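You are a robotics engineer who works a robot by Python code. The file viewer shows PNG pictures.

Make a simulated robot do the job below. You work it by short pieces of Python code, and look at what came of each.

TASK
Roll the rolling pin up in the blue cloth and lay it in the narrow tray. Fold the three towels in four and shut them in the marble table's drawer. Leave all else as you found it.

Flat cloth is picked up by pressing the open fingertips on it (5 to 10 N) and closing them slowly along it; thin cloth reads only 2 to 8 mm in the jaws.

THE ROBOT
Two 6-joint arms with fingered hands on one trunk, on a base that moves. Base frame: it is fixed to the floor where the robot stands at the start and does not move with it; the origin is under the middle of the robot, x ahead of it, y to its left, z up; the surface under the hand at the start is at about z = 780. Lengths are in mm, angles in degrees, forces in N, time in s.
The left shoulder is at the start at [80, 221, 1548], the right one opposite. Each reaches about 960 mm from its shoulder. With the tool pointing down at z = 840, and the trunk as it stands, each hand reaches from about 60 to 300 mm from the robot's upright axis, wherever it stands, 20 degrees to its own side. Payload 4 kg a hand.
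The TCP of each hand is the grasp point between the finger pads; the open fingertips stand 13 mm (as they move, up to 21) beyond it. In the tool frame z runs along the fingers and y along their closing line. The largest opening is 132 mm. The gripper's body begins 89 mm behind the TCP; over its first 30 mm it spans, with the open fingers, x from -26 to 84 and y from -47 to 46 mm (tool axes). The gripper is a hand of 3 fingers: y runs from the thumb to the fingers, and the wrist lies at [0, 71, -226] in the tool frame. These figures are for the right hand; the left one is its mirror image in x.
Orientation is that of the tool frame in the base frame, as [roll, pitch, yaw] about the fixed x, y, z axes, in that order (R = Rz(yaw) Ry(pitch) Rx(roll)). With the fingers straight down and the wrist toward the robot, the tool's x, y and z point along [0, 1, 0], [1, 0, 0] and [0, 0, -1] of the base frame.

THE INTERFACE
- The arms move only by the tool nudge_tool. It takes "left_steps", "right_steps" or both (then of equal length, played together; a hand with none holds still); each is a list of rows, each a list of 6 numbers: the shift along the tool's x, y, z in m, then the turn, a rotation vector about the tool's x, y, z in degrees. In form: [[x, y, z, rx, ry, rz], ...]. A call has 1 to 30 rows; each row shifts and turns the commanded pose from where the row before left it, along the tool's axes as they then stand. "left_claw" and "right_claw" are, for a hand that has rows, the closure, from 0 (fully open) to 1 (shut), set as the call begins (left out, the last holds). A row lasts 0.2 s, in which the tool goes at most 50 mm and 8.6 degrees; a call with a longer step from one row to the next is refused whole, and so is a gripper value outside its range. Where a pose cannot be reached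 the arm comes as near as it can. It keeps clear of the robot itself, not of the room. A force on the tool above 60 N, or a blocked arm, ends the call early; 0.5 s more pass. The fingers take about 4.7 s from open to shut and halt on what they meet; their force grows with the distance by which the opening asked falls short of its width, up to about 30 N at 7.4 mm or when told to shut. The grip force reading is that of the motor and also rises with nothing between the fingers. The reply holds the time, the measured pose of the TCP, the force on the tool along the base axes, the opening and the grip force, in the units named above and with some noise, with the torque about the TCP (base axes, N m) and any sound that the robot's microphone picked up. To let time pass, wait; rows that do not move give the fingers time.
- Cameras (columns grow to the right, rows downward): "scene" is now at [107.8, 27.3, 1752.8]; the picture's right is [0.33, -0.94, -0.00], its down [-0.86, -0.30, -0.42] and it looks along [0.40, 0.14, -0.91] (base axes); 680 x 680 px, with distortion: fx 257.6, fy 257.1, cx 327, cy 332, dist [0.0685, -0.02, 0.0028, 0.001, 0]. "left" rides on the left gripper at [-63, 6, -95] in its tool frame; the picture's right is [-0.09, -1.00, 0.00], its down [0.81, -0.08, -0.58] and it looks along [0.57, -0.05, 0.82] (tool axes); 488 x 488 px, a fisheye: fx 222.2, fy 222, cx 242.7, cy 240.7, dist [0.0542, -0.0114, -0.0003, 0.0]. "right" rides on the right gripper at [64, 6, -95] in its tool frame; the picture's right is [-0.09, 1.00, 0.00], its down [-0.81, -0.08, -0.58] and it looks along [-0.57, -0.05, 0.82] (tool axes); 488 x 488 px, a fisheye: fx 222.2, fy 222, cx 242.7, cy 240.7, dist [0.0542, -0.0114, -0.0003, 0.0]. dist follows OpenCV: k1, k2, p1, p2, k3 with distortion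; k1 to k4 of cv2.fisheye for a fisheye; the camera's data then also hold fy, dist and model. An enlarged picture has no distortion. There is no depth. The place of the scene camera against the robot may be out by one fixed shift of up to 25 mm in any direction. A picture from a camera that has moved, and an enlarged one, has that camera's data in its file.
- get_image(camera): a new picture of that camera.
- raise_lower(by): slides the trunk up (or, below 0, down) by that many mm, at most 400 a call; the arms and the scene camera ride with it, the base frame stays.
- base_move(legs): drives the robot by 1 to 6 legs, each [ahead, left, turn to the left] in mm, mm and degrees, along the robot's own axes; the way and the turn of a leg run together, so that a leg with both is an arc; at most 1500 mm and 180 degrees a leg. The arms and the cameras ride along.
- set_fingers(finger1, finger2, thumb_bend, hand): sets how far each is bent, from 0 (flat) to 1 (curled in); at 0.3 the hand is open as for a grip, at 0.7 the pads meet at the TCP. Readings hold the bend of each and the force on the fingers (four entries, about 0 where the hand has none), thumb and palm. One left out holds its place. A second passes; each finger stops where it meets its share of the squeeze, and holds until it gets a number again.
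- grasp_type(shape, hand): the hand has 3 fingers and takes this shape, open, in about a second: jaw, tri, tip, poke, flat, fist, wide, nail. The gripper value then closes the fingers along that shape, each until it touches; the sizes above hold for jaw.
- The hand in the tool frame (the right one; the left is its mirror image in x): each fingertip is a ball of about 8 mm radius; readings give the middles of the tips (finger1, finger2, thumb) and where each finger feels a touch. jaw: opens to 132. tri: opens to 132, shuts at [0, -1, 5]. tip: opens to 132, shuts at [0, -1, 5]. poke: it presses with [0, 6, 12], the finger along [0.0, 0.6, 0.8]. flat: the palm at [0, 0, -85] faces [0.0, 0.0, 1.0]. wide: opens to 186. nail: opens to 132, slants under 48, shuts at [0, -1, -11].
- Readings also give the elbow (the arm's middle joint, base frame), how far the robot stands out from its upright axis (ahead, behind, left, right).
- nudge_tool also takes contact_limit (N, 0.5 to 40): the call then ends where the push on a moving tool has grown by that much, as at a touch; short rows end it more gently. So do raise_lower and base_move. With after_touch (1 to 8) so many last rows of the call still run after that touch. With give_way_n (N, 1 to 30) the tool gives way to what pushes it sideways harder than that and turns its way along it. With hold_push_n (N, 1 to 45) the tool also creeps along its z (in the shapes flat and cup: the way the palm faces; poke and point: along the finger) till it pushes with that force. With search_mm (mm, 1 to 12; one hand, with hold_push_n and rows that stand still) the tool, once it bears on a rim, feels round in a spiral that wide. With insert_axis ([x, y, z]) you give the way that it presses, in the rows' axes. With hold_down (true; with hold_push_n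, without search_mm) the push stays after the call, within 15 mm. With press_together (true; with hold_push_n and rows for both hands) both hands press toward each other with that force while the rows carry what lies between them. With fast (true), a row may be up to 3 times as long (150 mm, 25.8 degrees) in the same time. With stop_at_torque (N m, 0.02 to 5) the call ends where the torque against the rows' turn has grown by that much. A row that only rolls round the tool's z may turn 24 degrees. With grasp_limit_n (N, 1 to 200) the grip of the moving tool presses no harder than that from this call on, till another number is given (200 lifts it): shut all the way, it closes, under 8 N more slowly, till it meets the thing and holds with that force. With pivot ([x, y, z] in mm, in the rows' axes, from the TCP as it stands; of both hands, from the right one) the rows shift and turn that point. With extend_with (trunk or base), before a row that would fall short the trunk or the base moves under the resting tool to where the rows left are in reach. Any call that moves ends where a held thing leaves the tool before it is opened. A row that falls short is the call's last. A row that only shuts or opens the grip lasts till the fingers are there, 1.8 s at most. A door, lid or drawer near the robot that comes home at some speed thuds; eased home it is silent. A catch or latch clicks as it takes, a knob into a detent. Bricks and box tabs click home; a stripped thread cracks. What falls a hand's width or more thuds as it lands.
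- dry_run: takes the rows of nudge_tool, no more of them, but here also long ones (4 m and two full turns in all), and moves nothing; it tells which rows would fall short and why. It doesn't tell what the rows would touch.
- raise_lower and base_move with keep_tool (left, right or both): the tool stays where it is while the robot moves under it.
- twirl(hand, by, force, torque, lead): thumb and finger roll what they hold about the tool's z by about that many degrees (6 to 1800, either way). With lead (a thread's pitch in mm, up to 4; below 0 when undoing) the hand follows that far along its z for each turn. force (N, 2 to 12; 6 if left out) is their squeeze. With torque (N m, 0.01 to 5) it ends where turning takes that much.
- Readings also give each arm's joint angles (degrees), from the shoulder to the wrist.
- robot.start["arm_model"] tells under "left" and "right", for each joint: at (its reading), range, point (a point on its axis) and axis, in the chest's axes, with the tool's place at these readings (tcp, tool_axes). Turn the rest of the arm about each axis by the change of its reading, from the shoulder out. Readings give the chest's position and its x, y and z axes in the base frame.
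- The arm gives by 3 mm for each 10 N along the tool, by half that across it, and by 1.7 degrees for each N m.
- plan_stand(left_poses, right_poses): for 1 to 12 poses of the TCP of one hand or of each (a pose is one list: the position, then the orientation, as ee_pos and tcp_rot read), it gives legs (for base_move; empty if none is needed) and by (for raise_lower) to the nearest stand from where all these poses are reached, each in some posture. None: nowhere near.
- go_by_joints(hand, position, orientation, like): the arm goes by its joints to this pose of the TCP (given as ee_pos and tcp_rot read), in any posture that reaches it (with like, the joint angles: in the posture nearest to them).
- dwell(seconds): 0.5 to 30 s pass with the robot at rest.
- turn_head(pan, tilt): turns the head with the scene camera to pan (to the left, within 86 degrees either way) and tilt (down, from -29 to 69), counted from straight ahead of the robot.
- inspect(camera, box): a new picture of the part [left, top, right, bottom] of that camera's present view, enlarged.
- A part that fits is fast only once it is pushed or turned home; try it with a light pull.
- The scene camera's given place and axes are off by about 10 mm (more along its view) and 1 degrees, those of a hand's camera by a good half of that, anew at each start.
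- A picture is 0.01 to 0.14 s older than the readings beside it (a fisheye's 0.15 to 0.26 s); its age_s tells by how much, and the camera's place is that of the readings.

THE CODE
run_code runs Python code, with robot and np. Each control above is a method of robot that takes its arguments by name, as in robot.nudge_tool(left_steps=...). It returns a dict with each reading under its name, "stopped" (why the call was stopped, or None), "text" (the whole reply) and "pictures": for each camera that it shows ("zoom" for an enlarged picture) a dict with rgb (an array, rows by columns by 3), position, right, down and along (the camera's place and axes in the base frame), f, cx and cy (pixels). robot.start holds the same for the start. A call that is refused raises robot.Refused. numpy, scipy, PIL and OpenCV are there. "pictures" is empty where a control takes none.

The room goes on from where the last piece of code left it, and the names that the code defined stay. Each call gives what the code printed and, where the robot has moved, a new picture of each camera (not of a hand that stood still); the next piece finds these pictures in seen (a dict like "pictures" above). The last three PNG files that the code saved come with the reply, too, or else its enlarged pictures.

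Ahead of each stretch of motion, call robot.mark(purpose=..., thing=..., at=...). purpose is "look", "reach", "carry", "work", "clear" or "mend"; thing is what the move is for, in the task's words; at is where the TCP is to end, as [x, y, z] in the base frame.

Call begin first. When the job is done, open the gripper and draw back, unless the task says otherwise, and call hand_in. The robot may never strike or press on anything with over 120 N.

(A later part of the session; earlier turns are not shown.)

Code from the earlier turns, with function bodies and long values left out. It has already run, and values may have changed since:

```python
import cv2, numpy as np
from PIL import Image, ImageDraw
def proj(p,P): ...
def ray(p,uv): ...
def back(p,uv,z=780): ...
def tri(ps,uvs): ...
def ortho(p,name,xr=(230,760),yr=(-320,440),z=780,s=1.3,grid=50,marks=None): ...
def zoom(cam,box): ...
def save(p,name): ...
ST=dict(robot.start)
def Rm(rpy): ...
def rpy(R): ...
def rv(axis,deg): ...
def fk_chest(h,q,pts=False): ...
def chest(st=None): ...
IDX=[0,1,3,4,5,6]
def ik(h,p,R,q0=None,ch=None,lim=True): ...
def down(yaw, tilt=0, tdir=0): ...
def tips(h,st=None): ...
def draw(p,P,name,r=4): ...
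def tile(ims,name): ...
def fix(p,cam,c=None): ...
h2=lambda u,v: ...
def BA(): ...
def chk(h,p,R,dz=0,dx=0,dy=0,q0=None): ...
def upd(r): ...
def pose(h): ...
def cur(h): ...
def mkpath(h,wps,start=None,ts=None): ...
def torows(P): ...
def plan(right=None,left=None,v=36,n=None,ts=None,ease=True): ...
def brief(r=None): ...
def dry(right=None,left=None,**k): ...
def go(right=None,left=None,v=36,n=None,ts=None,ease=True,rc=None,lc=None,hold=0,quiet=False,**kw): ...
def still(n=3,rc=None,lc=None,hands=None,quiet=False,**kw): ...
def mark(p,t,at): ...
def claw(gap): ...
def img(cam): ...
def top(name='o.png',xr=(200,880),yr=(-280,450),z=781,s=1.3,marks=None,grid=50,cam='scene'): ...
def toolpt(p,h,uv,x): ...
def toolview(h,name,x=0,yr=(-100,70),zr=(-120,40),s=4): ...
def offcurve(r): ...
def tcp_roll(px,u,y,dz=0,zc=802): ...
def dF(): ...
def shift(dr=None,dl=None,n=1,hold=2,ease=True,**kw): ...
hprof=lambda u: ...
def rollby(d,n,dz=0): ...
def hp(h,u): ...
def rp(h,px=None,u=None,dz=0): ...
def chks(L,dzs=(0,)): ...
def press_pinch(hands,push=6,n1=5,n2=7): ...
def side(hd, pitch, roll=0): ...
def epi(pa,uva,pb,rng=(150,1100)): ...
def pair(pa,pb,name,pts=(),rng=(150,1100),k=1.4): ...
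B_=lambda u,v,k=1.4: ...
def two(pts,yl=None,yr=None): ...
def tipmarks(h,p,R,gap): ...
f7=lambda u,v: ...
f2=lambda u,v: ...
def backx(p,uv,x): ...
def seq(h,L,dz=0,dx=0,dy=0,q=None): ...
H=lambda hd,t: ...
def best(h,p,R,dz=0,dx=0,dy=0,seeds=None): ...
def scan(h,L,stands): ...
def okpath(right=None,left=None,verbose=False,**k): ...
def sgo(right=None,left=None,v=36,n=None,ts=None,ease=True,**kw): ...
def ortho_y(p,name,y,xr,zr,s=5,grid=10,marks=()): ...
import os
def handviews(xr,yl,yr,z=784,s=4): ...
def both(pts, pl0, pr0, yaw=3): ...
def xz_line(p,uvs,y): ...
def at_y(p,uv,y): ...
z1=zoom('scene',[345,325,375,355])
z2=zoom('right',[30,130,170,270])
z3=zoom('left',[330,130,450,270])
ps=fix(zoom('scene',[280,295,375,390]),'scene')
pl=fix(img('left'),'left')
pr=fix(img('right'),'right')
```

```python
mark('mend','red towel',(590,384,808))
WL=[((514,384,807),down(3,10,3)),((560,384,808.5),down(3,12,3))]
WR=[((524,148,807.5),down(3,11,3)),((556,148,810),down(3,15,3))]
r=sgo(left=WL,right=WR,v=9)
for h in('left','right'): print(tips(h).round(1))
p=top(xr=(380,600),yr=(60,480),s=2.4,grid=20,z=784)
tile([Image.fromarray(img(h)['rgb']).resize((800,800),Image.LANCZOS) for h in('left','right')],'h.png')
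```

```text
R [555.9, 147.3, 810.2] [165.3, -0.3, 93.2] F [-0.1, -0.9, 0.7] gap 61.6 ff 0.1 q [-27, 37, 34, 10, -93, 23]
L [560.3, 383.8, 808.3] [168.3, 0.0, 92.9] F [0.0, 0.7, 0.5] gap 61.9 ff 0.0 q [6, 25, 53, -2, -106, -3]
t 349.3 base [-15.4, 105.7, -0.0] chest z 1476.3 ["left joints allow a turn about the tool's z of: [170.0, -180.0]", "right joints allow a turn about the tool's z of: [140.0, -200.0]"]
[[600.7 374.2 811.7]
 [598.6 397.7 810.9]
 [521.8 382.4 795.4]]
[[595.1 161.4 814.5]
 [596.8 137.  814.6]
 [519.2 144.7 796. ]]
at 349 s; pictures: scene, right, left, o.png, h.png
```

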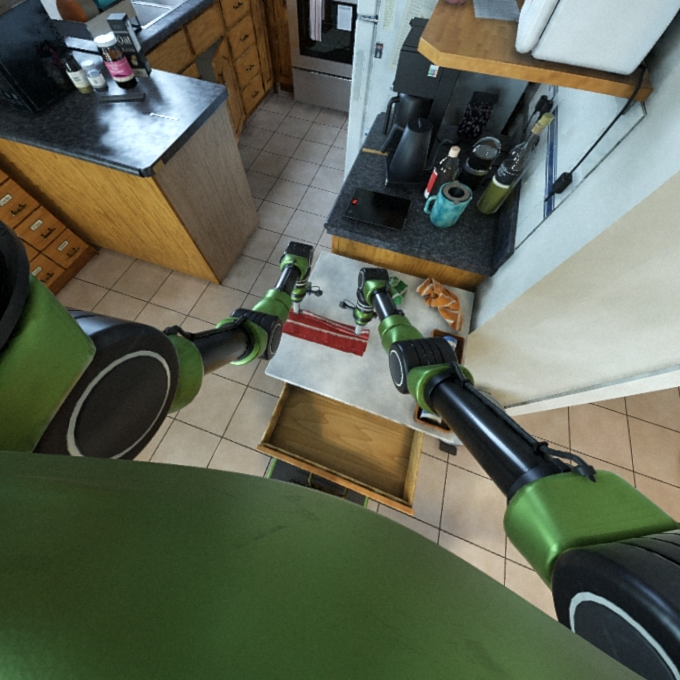

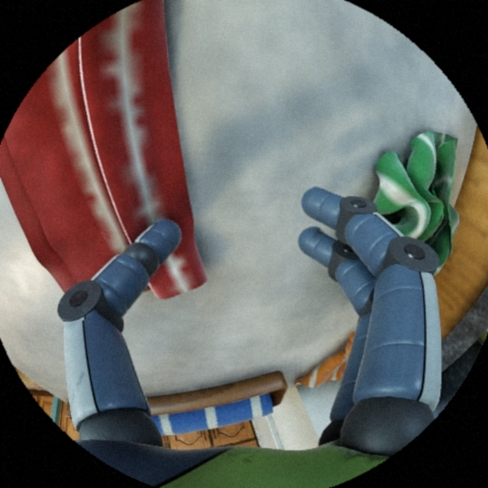

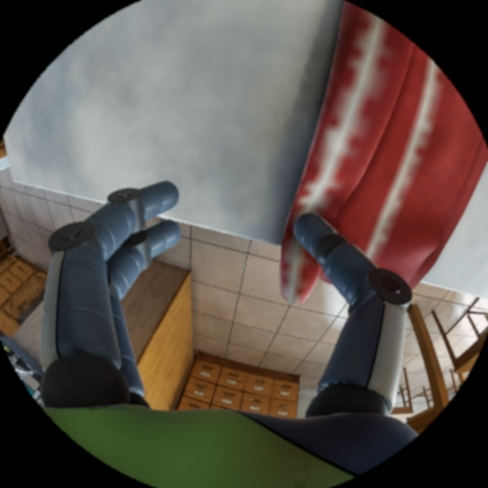

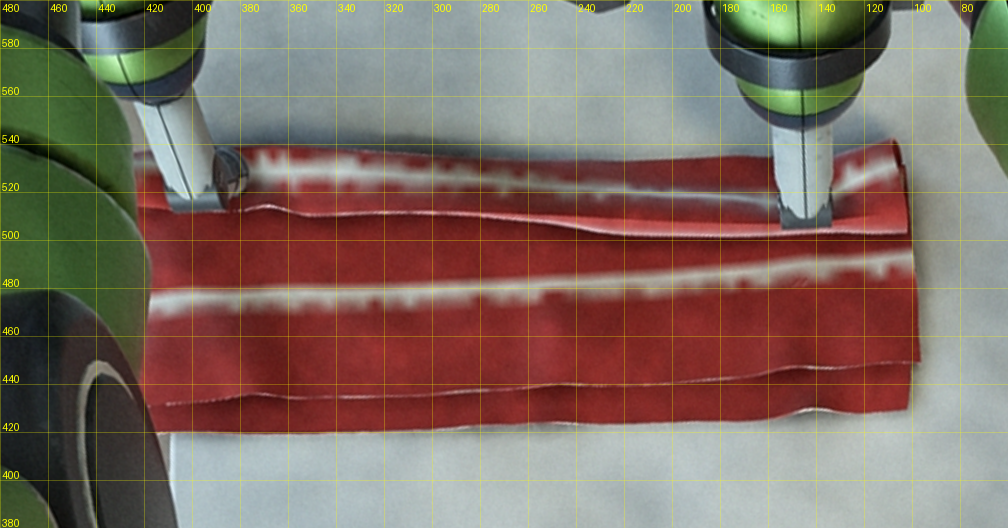

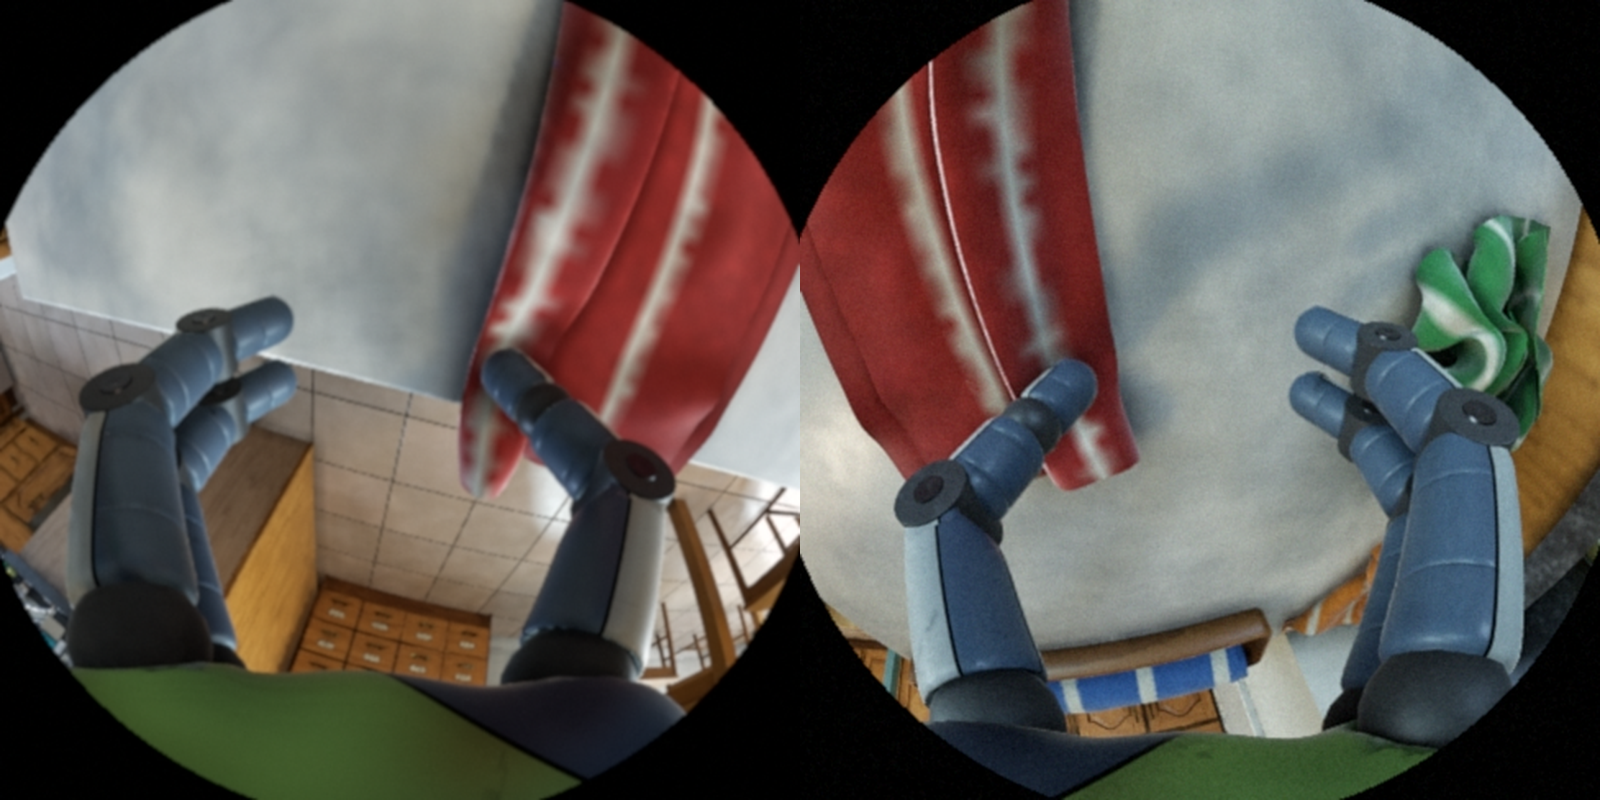

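```python
WL=[((590,384,809.5),down(3,15,3))]
WR=[((586,148,812.5),down(3,21,3))]
r=sgo(left=WL,right=WR,v=9)
for h in('left','right'): print(tips(h).round(1))
p=top(xr=(380,600),yr=(60,480),s=2.4,grid=20,z=784)
tile([Image.fromarray(img(h)['rgb']).resize((800,800),Image.LANCZOS) for h in('left','right')],'h.png')
```

```text
R [586.5, 148.5, 812.8] [158.9, 0.2, 92.8] F [0.0, -1.0, 1.2] gap 61.6 ff 0.0 q [-27, 38, 32, 8, -87, 23]
L [590.1, 384.6, 809.3] [164.8, -0.1, 92.9] F [-0.2, 0.3, 0.7] gap 61.9 ff 0.2 q [6, 28, 48, -1, -101, -3]
t 351.2 base [-15.4, 105.7, -0.0] chest z 1476.3 ["left joints allow a turn about the tool's z of: [170.0, -170.0]", "right joints allow a turn about the tool's z of: [130.0, -200.0]"]
[[630.2 375.  815.1]
 [628.2 398.4 814.3]
 [552.5 383.2 794.1]]
[[625.1 162.3 821.5]
 [626.6 138.  821.8]
 [551.6 146.1 794.6]]
at 351 s; pictures: scene, right, left, o.png, h.png
```

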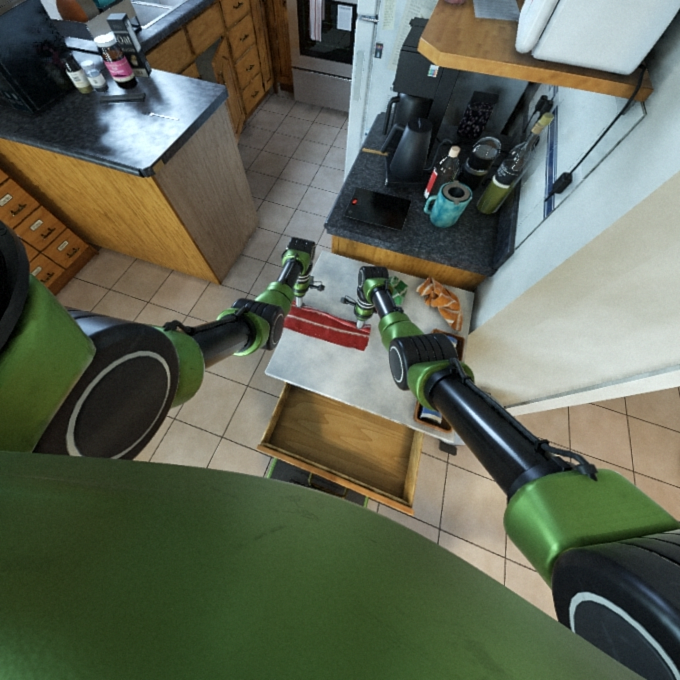

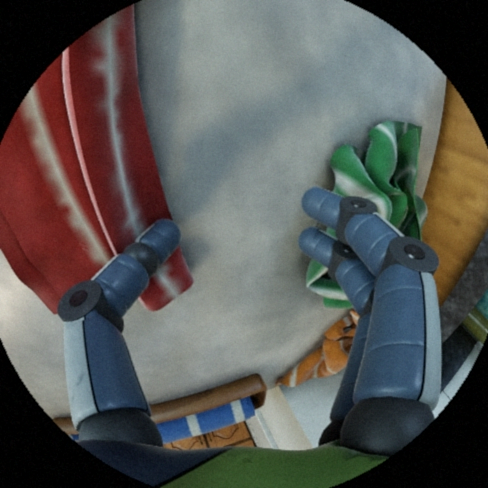

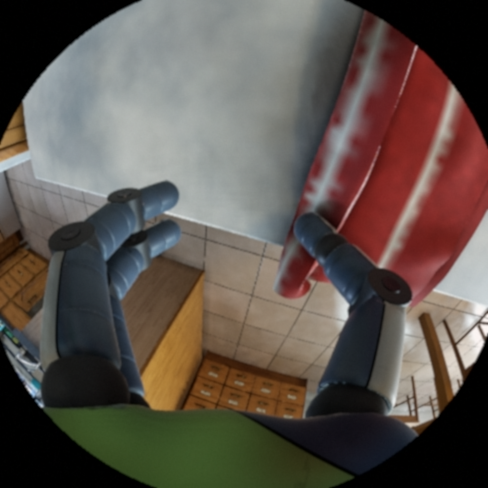

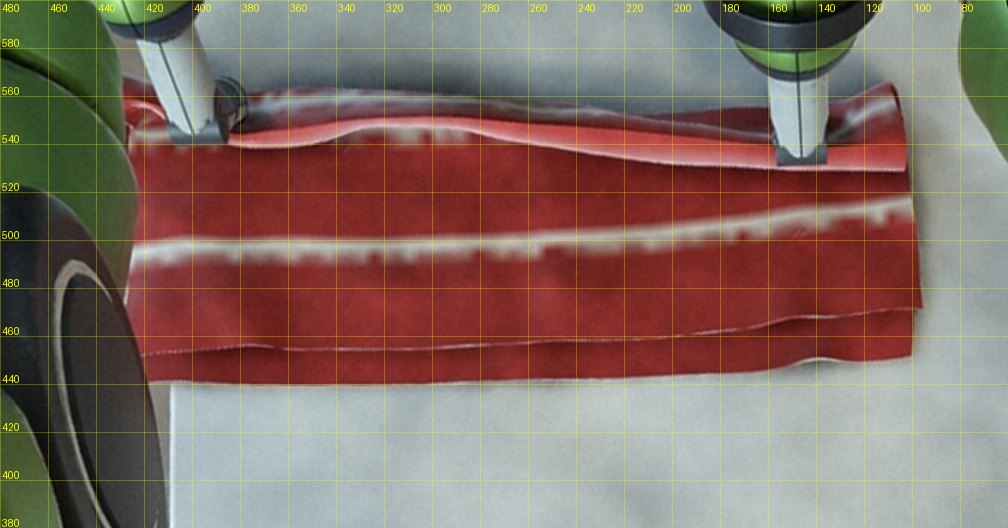

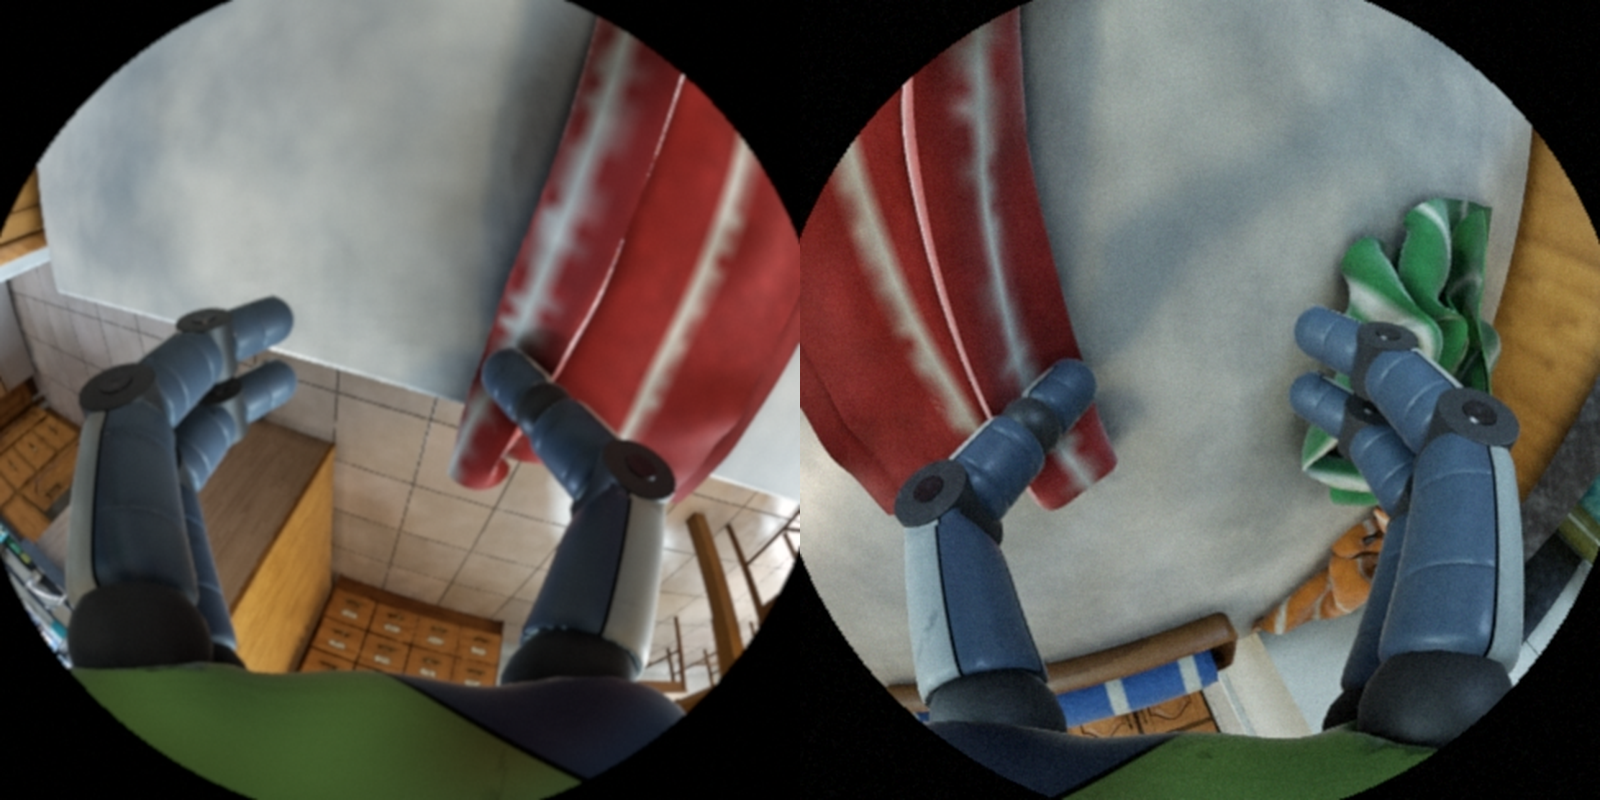

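```python
WL=[((594,384,828),down(3,16,3)),((575,384,842),down(3,16,3)),((553,384,838),down(3,15,3))]
WR=[((589,148,830),down(3,21,3)),((568,148,843),down(3,20,3)),((545,148,839),down(3,18,3))]
r=sgo(left=WL,right=WR,v=14)
for h in('left','right'): print(tips(h).round(1))
p=top(xr=(400,620),yr=(60,480),s=2.4,grid=20,z=784)
tile([Image.fromarray(img(h)['rgb']).resize((800,800),Image.LANCZOS) for h in('left','right')],'h.png')
```

```text
R [544.6, 147.5, 839.5] [162.2, 0.0, 93.1] F [0.5, -0.7, 1.3] gap 61.6 ff 0.0 q [-29, 28, 54, 10, -102, 26]
L [552.6, 384.2, 838.4] [164.9, -0.1, 93.3] F [0.3, 0.6, 0.6] gap 61.9 ff 0.1 q [6, 19, 67, -2, -111, -3]
t 353.3 base [-15.4, 105.7, -0.0] chest z 1476.3 ["left joints allow a turn about the tool's z of: [170.0, -180.0]", "right joints allow a turn about the tool's z of: [140.0, -200.0]"]
[[592.8 374.9 844.1]
 [590.6 398.3 843.3]
 [515.  382.6 823.3]]
[[583.5 161.5 845.9]
 [585.2 137.2 846.1]
 [508.7 145.  823.3]]
at 353 s; pictures: scene, right, left, o.png, h.png
```

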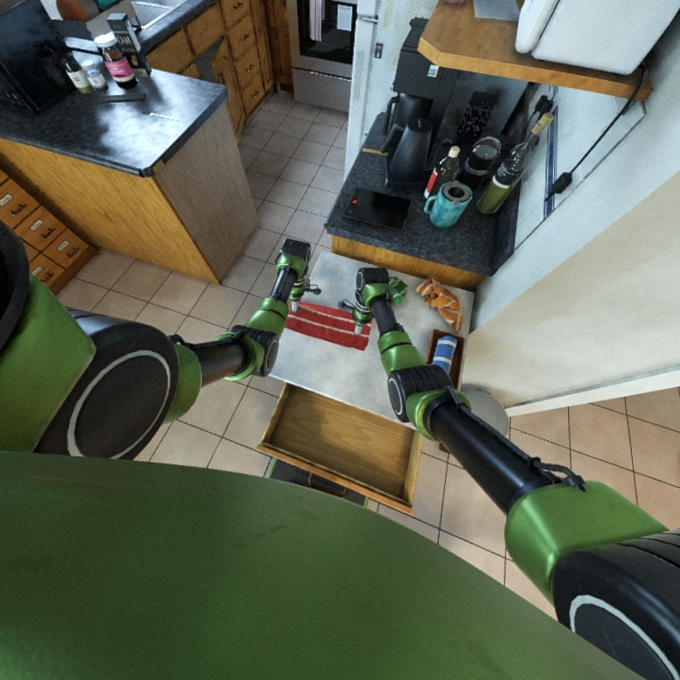

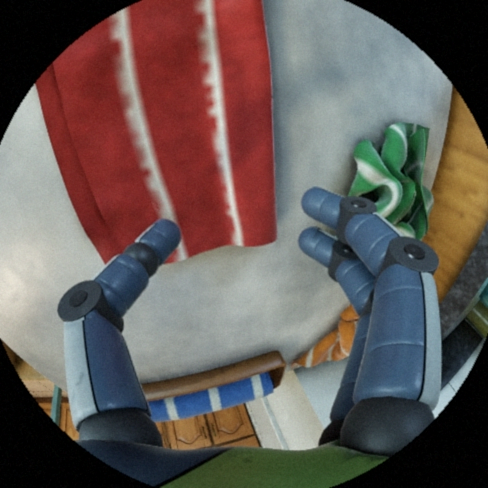

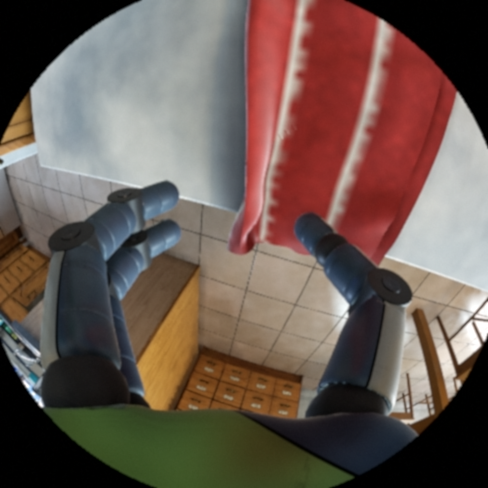

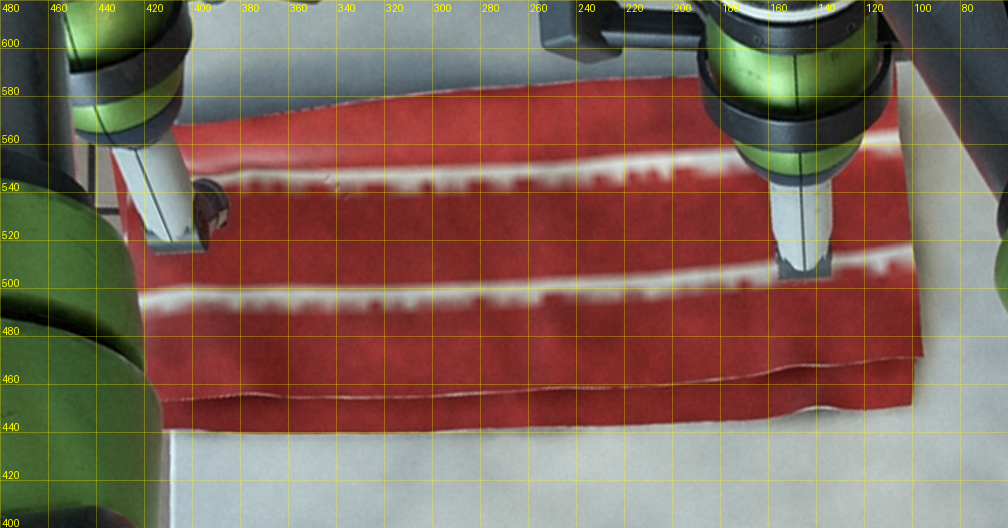

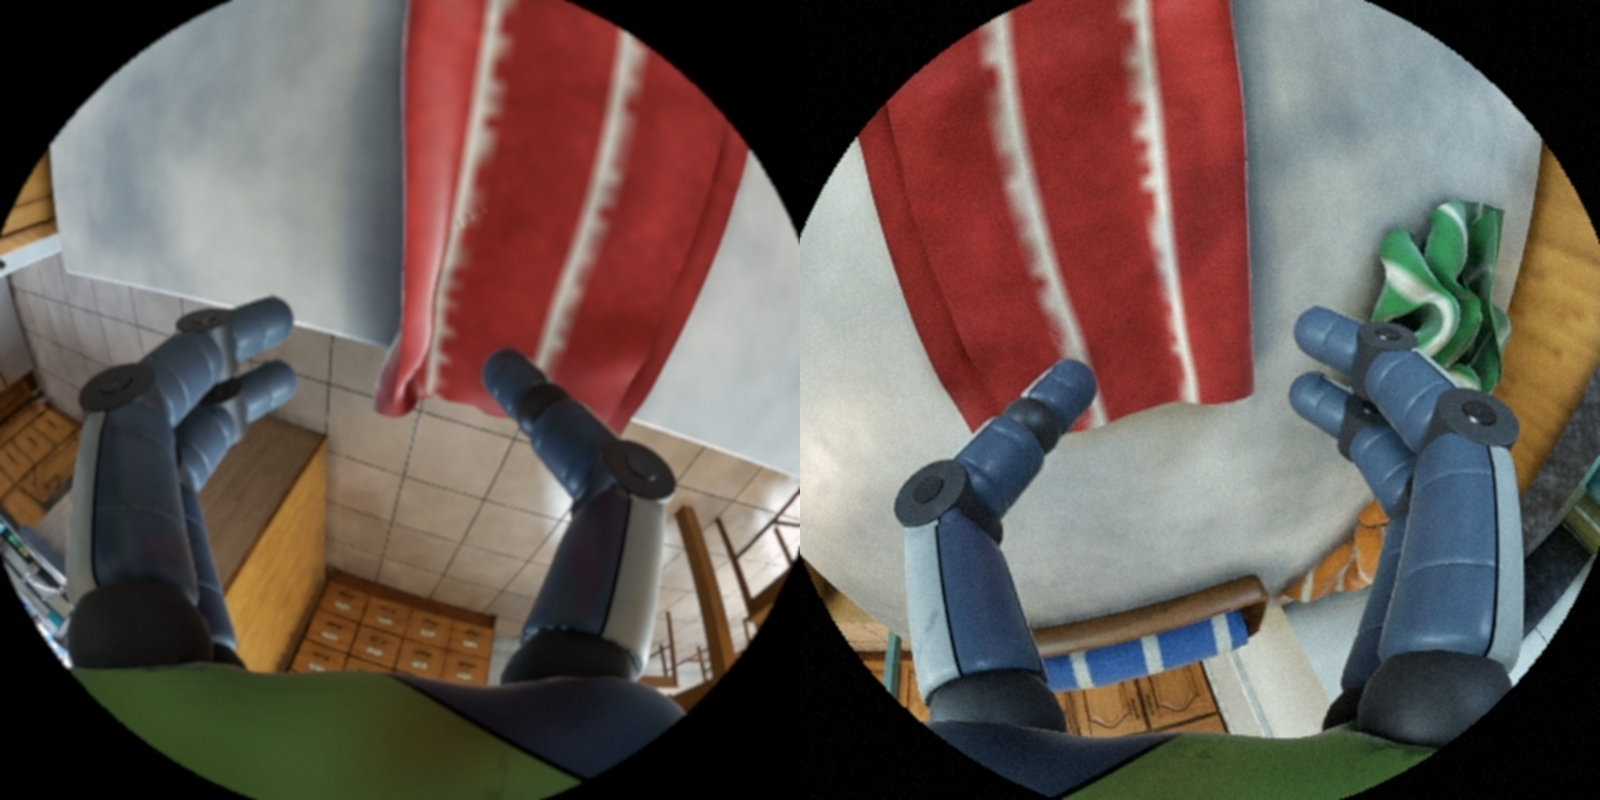

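```python
for dz in (-80,-95,-110):
    print(dz,[ (best('left',p_,H(-90,74),dz)[0][IDX].round(),round(best('left',p_,H(-90,74),dz)[1])) for p_ in ((506,470,786),(506,423,780))])
WL=[((535,415,862),down(-35,22,-25)),((515,455,884),H(-75,50)),((506,470,886),H(-90,74))]
WR=[((500,60,900),down(-5,26,0)),((410,-170,1005),down(-30,46,0))]
print(okpath(left=WL,right=WR,verbose=True))
```

```text
-80 [(array([  37.,   43.,   12.,   27.,  -78., -138.]), 12), (array([  33.,   38.,   19.,   28.,  -79., -134.]), 0)]
-95 [(array([  37.,   44.,   12.,   27.,  -80., -138.]), 4), (array([  33.,   33.,   33.,   28.,  -86., -130.]), 0)]
-110 [(array([  37.,   39.,   25.,   26.,  -87., -134.]), 0), (array([  33.,   30.,   40.,   28.,  -91., -128.]), 0)]
20 rows: every row is in reach
left fingertips at the last pose, as now bent (base frame): [[494.0, 454.0, 922.0], [518.0, 454.0, 922.0], [506.0, 477.0, 846.0]]
right fingertips at the last pose, as now bent (base frame): [[441.0, -179.0, 1029.0], [432.0, -200.0, 1021.0], [388.0, -150.0, 976.0]]
True
at 353 s; pictures: scene
```

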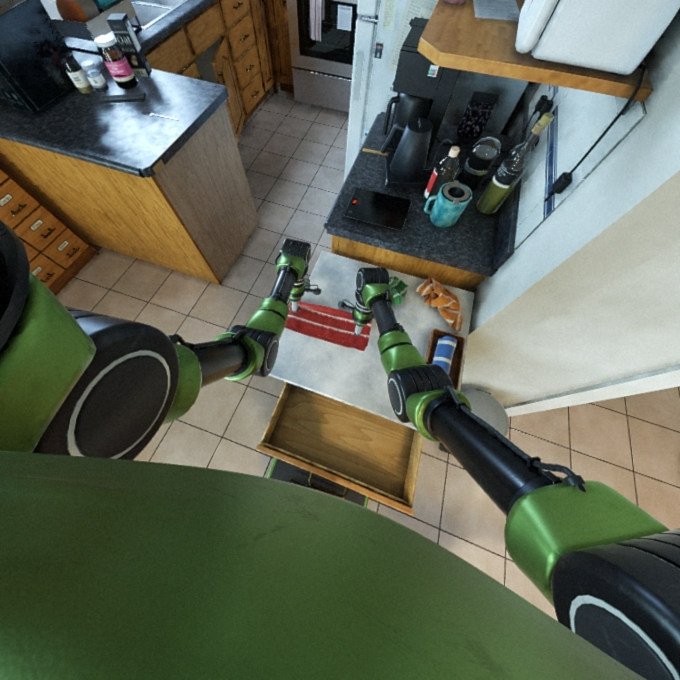

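```python
mark('reach','red towel',(506,424,780))
WL=[((535,415,866),down(-35,22,-25)),((515,455,892),H(-75,50)),((506,470,895),H(-90,74))]
WR=[((500,60,905),down(-5,27,0)),((410,-170,1010),down(-30,48,0))]
r=sgo(left=WL,right=WR,lc=claw(56))
if r and not r['stopped']:
    r=upd(robot.raise_lower(by=-112));brief(r)
print(tips('left').round(1))
z=fix(zoom('left',[150,70,320,310]),'left');save(z,'h.png')
ortho_y(z,'a.png',438,(425,590),(735,820),s=6)
p=top(xr=(400,620),yr=(60,500),s=2.4,grid=20,z=784)
```

```text
R [408.8, -170.0, 1009.7] [136.1, -21.8, 68.6] F [0.4, -1.8, 2.8] gap 61.6 ff 0.1 q [23, -20, 133, 23, -107, 7]
L [506.1, 469.9, 894.1] [105.8, -0.1, -0.2] F [0.2, -0.1, 1.5] gap 56.0 ff 0.0 q [38, 39, 25, 27, -87, -135]
t 358.5 base [-15.4, 105.7, -0.0] chest z 1476.3 ["left joints allow a turn about the tool's z of: [40.0, 0.0]", "right joints allow a turn about the tool's z of: [50.0, -180.0]"]
R [409.3, -169.6, 897.5] [136.0, -21.8, 68.7] F [0.3, -1.9, 2.9] gap 61.6 ff 0.0 q [23, -20, 133, 23, -107, 7]
L [506.1, 470.1, 783.1] [105.8, -0.1, -0.1] F [0.2, -0.2, 0.5] gap 56.0 ff 0.1 q [38, 38, 26, 26, -87, -134]
t 360.6 base [-15.4, 105.7, -0.0] chest z 1363.7 []
[[494.2 455.7 814.6]
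 [517.6 455.7 815.6]
 [505.2 476.5 746.7]]
at 361 s; pictures: scene, right, left, h.png, a.png, o.png
```

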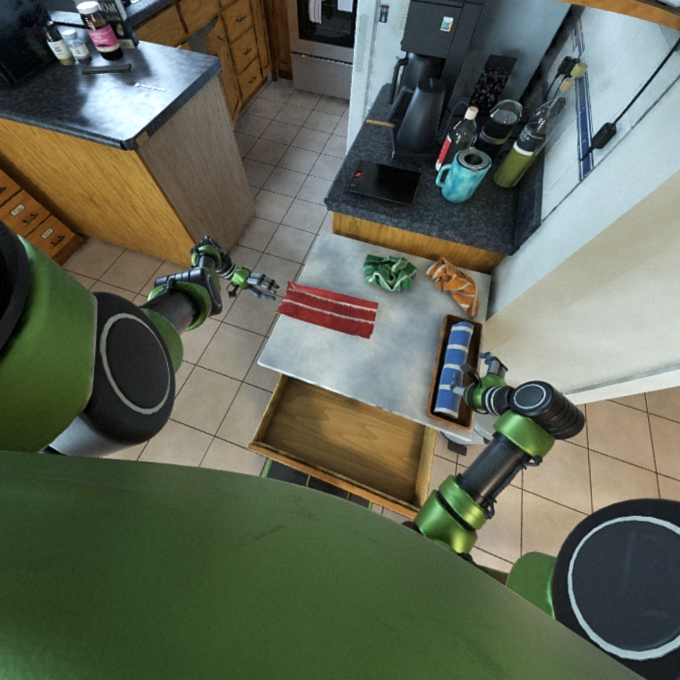

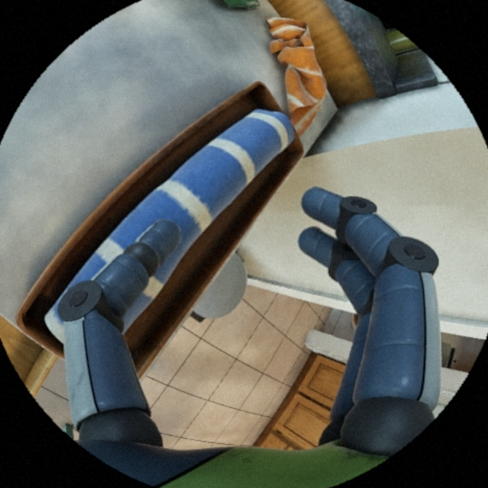

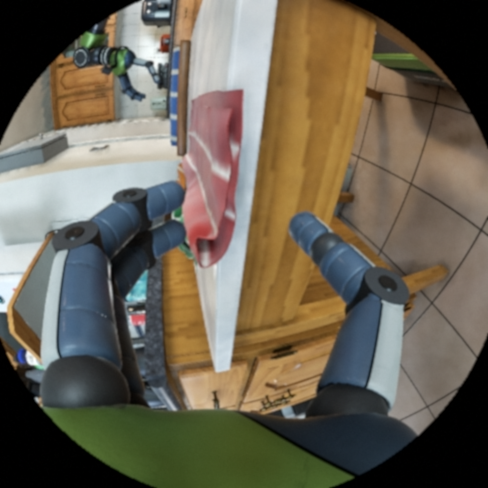

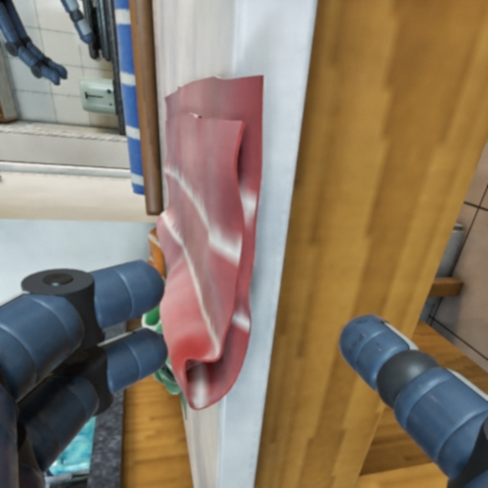

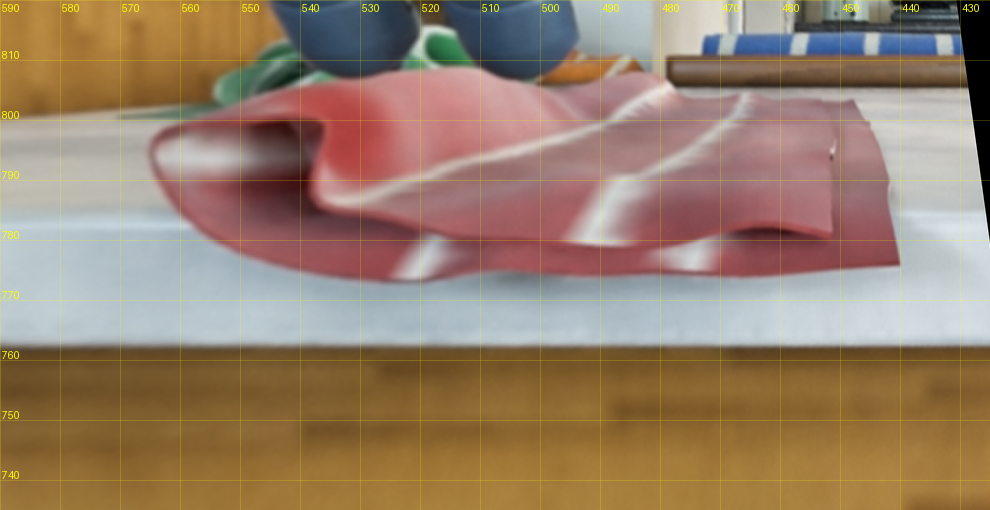

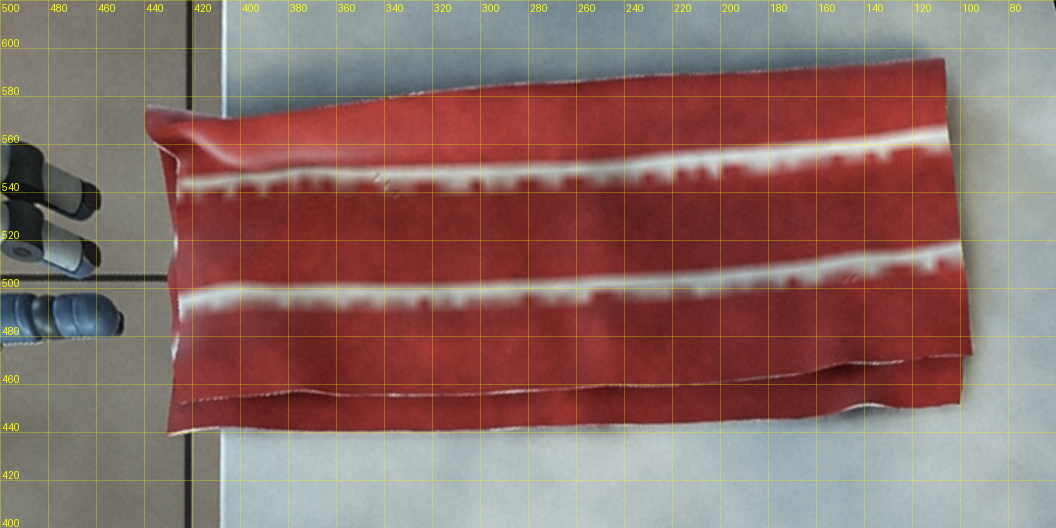

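```python
R=H(-90,72)
r=go(left=[((507,445,779),R)],lc=claw(24),n=4,hold=2,quiet=True)
print(tips('left').round(1))
r=go(left=[((507,421,779),R),((507,419,795),R),((507,411,807),R)],v=8)
print(tips('left').round(1))
z=fix(zoom('left',[130,90,350,330]),'left');save(z,'h.png')
p=top(xr=(400,620),yr=(260,500),s=3,grid=20,z=790)
```

```text
[[494.2 433.9 794.8]
 [518.  433.  795.8]
 [507.1 446.9 760.7]]
left off by [ 0.6  5.7 -1.2]
R [409.5, -168.5, 897.1] [136.0, -21.7, 68.7] F [0.3, -2.3, 3.0] gap 61.6 ff 0.1 q [23, -20, 133, 23, -107, 7]
L [507.6, 416.7, 805.8] [108.7, 0.1, 0.4] F [-0.1, 11.3, -3.7] gap 25.5 ff 0.1 q [32, 24, 57, 26, -98, -122]
t 364.5 base [-15.4, 105.9, -0.0] chest z 1363.6 ["left joints allow a turn about the tool's z of: [50.0, -40.0]"]
[[495.9 405.1 822.4]
 [519.8 405.4 823.4]
 [506.7 420.9 778.8]]
at 365 s; pictures: scene, left, h.png, o.png
```

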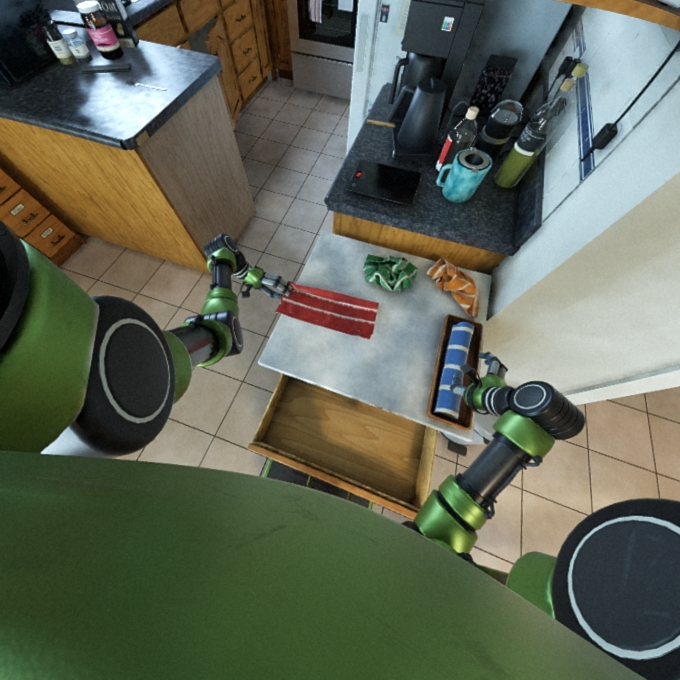

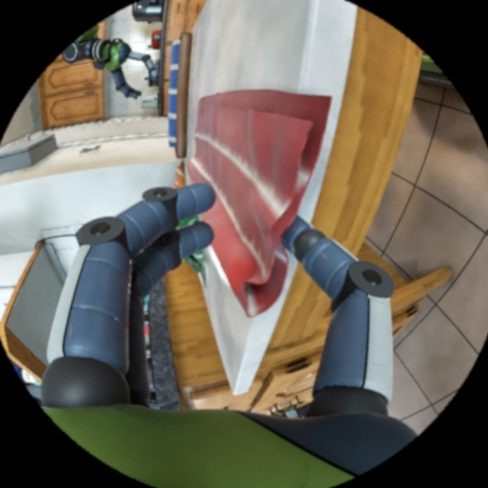

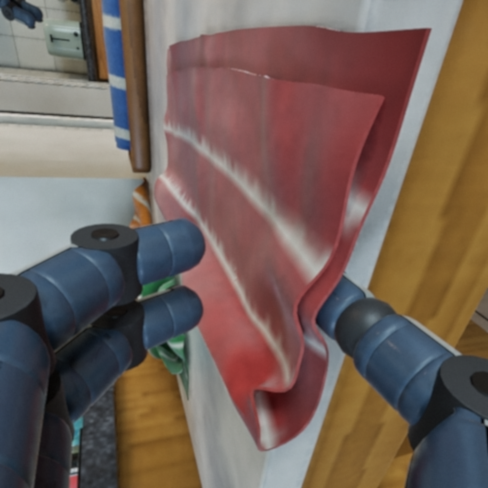

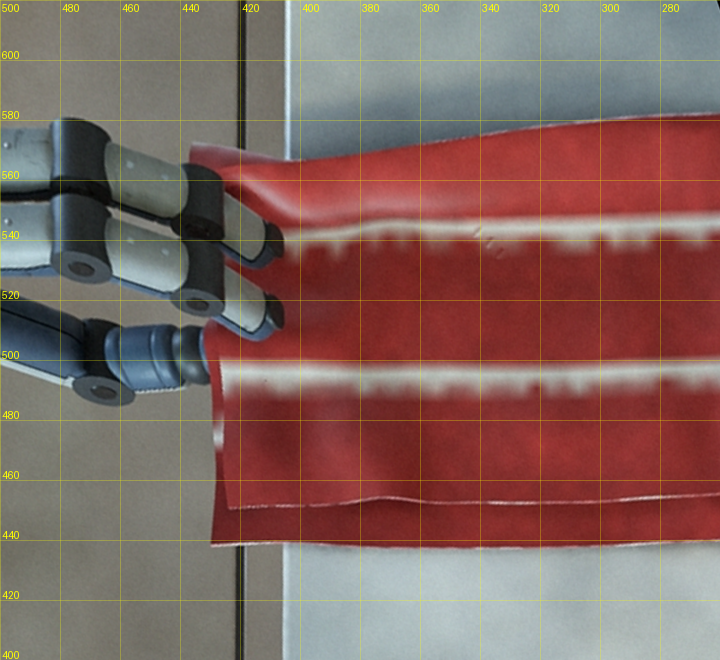

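```python
r=shift(dl=(0,7,0),n=1,hold=2);print(pose('left')[0],ST['left_wrist_force'],tips('left').round(1))
r=shift(dl=(0,-6,2),n=2,hold=1,contact_limit=4);print(pose('left')[0],ST['left_wrist_force'],tips('left').round(1))
z=fix(zoom('left',[130,90,350,330]),'left');save(z,'h.png')
```

```text
[507.8 417.8 806.8] [-0.2, -0.1, 0.3] [[496.1 406.4 823.5]
 [520.  406.7 824.5]
 [507.  420.6 787.1]]
[507.4 413.3 808.5] [0.1, 1.3, 2.2] [[495.7 401.9 825.2]
 [519.6 402.2 826.2]
 [507.2 416.1 787.2]]
at 366 s; pictures: scene, left, h.png
```

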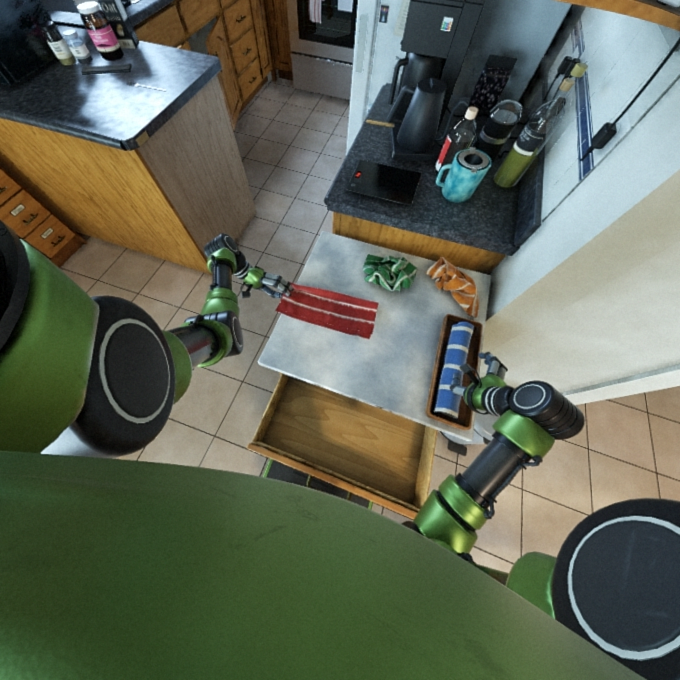

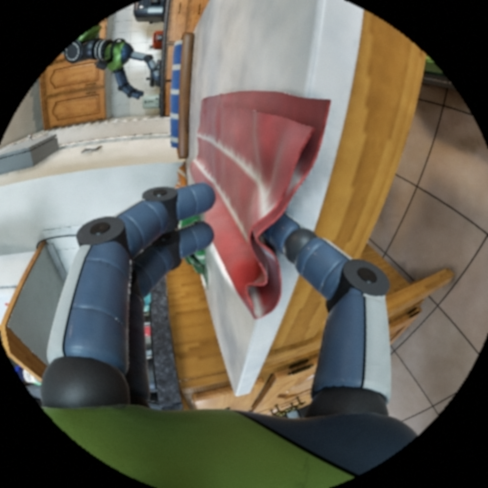

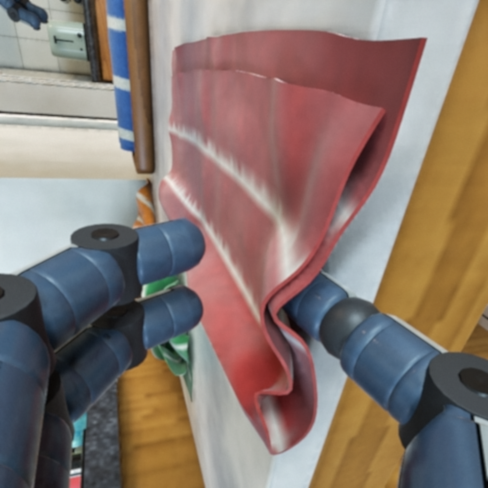

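```python
R=pose('left')[1];d=list(R.T@np.array([0,-.0005,-.002]))+[0,0,0]
r=upd(robot.nudge_tool(left_steps=[[0.]*6,[0.]*6,d,d,[0.]*6,[0.]*6,[0.]*6],left_claw=1,grasp_limit_n=12));brief(r)
print(ST['left_fingertips'],tips('left').round(1))
z=fix(zoom('left',[130,90,350,330]),'left');save(z,'h.png')
p=top(xr=(400,620),yr=(260,500),s=3,grid=20,z=800)
```

```text
R [409.3, -169.8, 896.8] [136.1, -21.8, 68.6] F [0.1, -1.7, 2.5] gap 61.6 ff 0.1 q [23, -20, 133, 23, -107, 7]
L [507.7, 410.9, 804.6] [108.1, 0.1, 0.3] F [0.3, -0.1, 0.7] gap 0.0 ff 12.0 q [32, 24, 56, 27, -97, -122]
t 368.6 base [-15.4, 105.7, -0.0] chest z 1363.7 ["left joints allow a turn about the tool's z of: [50.0, -40.0]"]
[[-11.6, 5.2, 5.8], [12.0, 5.0, 5.6], [-0.3, -7.1, 4.4]] [[496.1 403.7 807.8]
 [519.7 404.1 807.6]
 [507.4 408.9 796.5]]
at 370 s; pictures: scene, left, h.png, o.png
```

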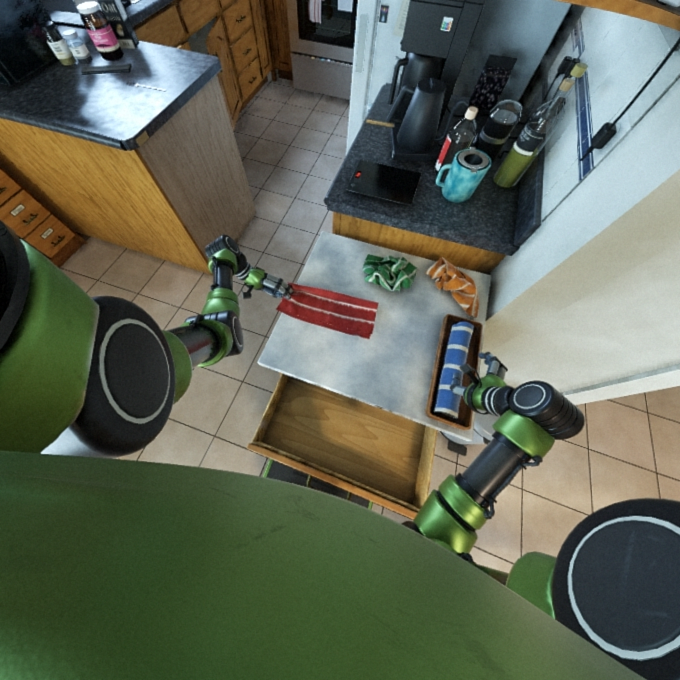

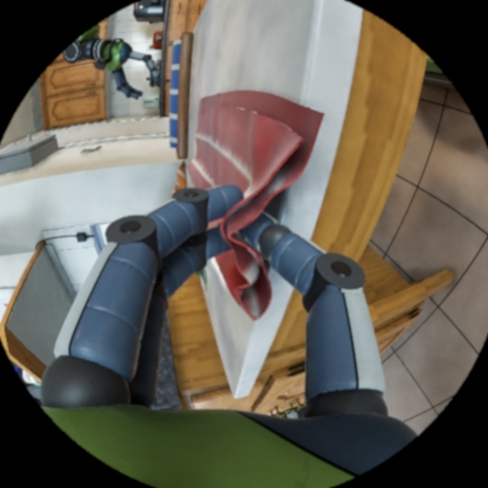

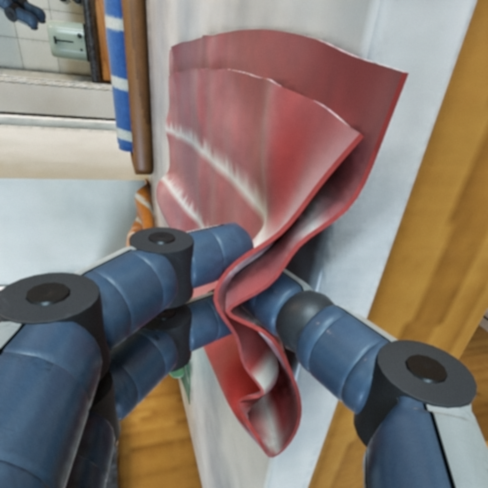

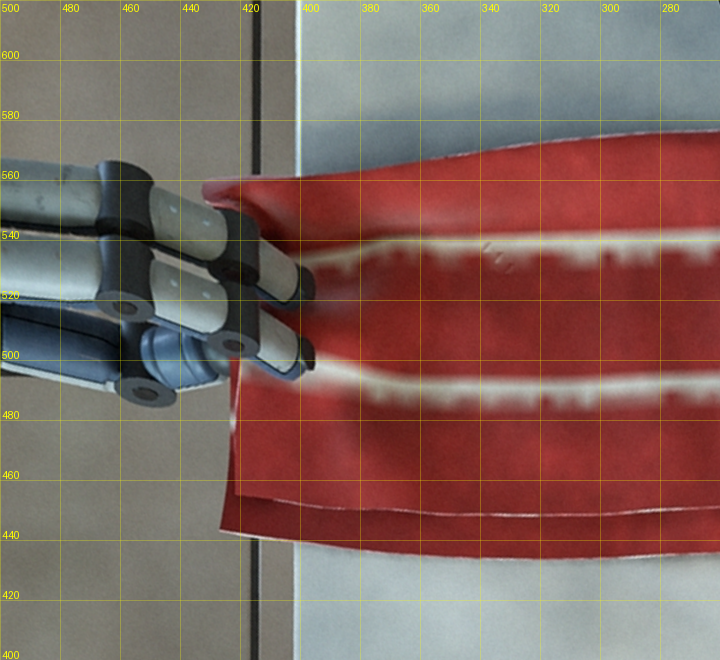

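```python
cz=chest()[0][2];print(cz)
L={'hang':((470,270,1115),H(-90,85)),'mid':((320,265,1112),H(-90,85)),'over':((185,260,1090),H(-90,80)),'touch':((185,255,965),H(-90,60)),'half':((185,80,800),H(-90,35)),'end':((185,235,678),H(-90,20))}
scan('left',L,[(1585-cz,0,0),(1585-cz,-80,0),(1585-cz,-150,0),(1550-cz,-150,0),(1585-cz,-150,-80)])
```

```text
1363.7
stand dz,dx,dy (np.float64(221.29999999999995), 0, 0)
   hang   [  21.    9.   85.   44. -108. -103.] 0
   mid    [  31.  -12.  107.   42. -115. -109.] 0
   over   [  47.  -31.  119.   29. -115. -130.] 14
   touch  [  35.  -33.  111.   16.  -89. -127.] 0
   half   [-55. -17.  80.  -3. -67. -34.] 0
   end    [-34. -10.  47. -21. -51. -41.] 0
stand dz,dx,dy (np.float64(221.29999999999995), -80, 0)
   hang   [  18.   22.   67.   43. -102. -104.] 0
   mid    [  25.   -1.   97.   43. -111. -104.] 0
   over   [  35.  -20.  113.   35. -114. -116.] 0
   touch  [  23.  -23.  105.   18.  -90. -114.] 0
   half   [-41.  -9.  73.  -4. -67. -47.] 0
   end    [-22.   1.  35. -25. -47. -49.] 0
stand dz,dx,dy (np.float64(221.29999999999995), -150, 0)
   hang   [  16.   36.   43.   43.  -94. -109.] 0
   mid    [  21.    9.   85.   44. -107. -103.] 0
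   over   [  27.  -11.  106.   38. -111. -109.] 0
   touch  [  18.  -13.   97.   19.  -90. -108.] 0
   half   [-33.  -0.  64.  -5. -67. -55.] 0
   end    [-17.  17.  12. -31. -39. -47.] 8
stand dz,dx,dy (np.float64(186.29999999999995), -150, 0)
   hang   [  16.   34.   53.   43.  -99. -104.] 0
   mid    [  21.    9.   91.   45. -111.  -98.] 0
   over   [  27.  -11.  111.   39. -115. -105.] 1
   touch  [  18.  -14.  104.   19.  -96. -107.] 0
   half   [-33.  -3.  74.  -4. -74. -56.] 0
   end    [-17.   4.  42. -24. -54. -58.] 0
stand dz,dx,dy (np.float64(221.29999999999995), -150, -80)
   hang   [  23.   47.   24.   41.  -91. -120.] 0
   mid    [  30.   14.   77.   41. -112. -111.] 0
   over   [  39.   -5.   99.   35. -115. -119.] 13
   touch  [  31.   -8.   93.   17.  -95. -121.] 0
   half   [-19.  -6.  70.  -5. -66. -68.] 0
   end    [ -1.  16.  12. -37. -34. -57.] 4
at 370 s; pictures: none, as the robot has not moved
```

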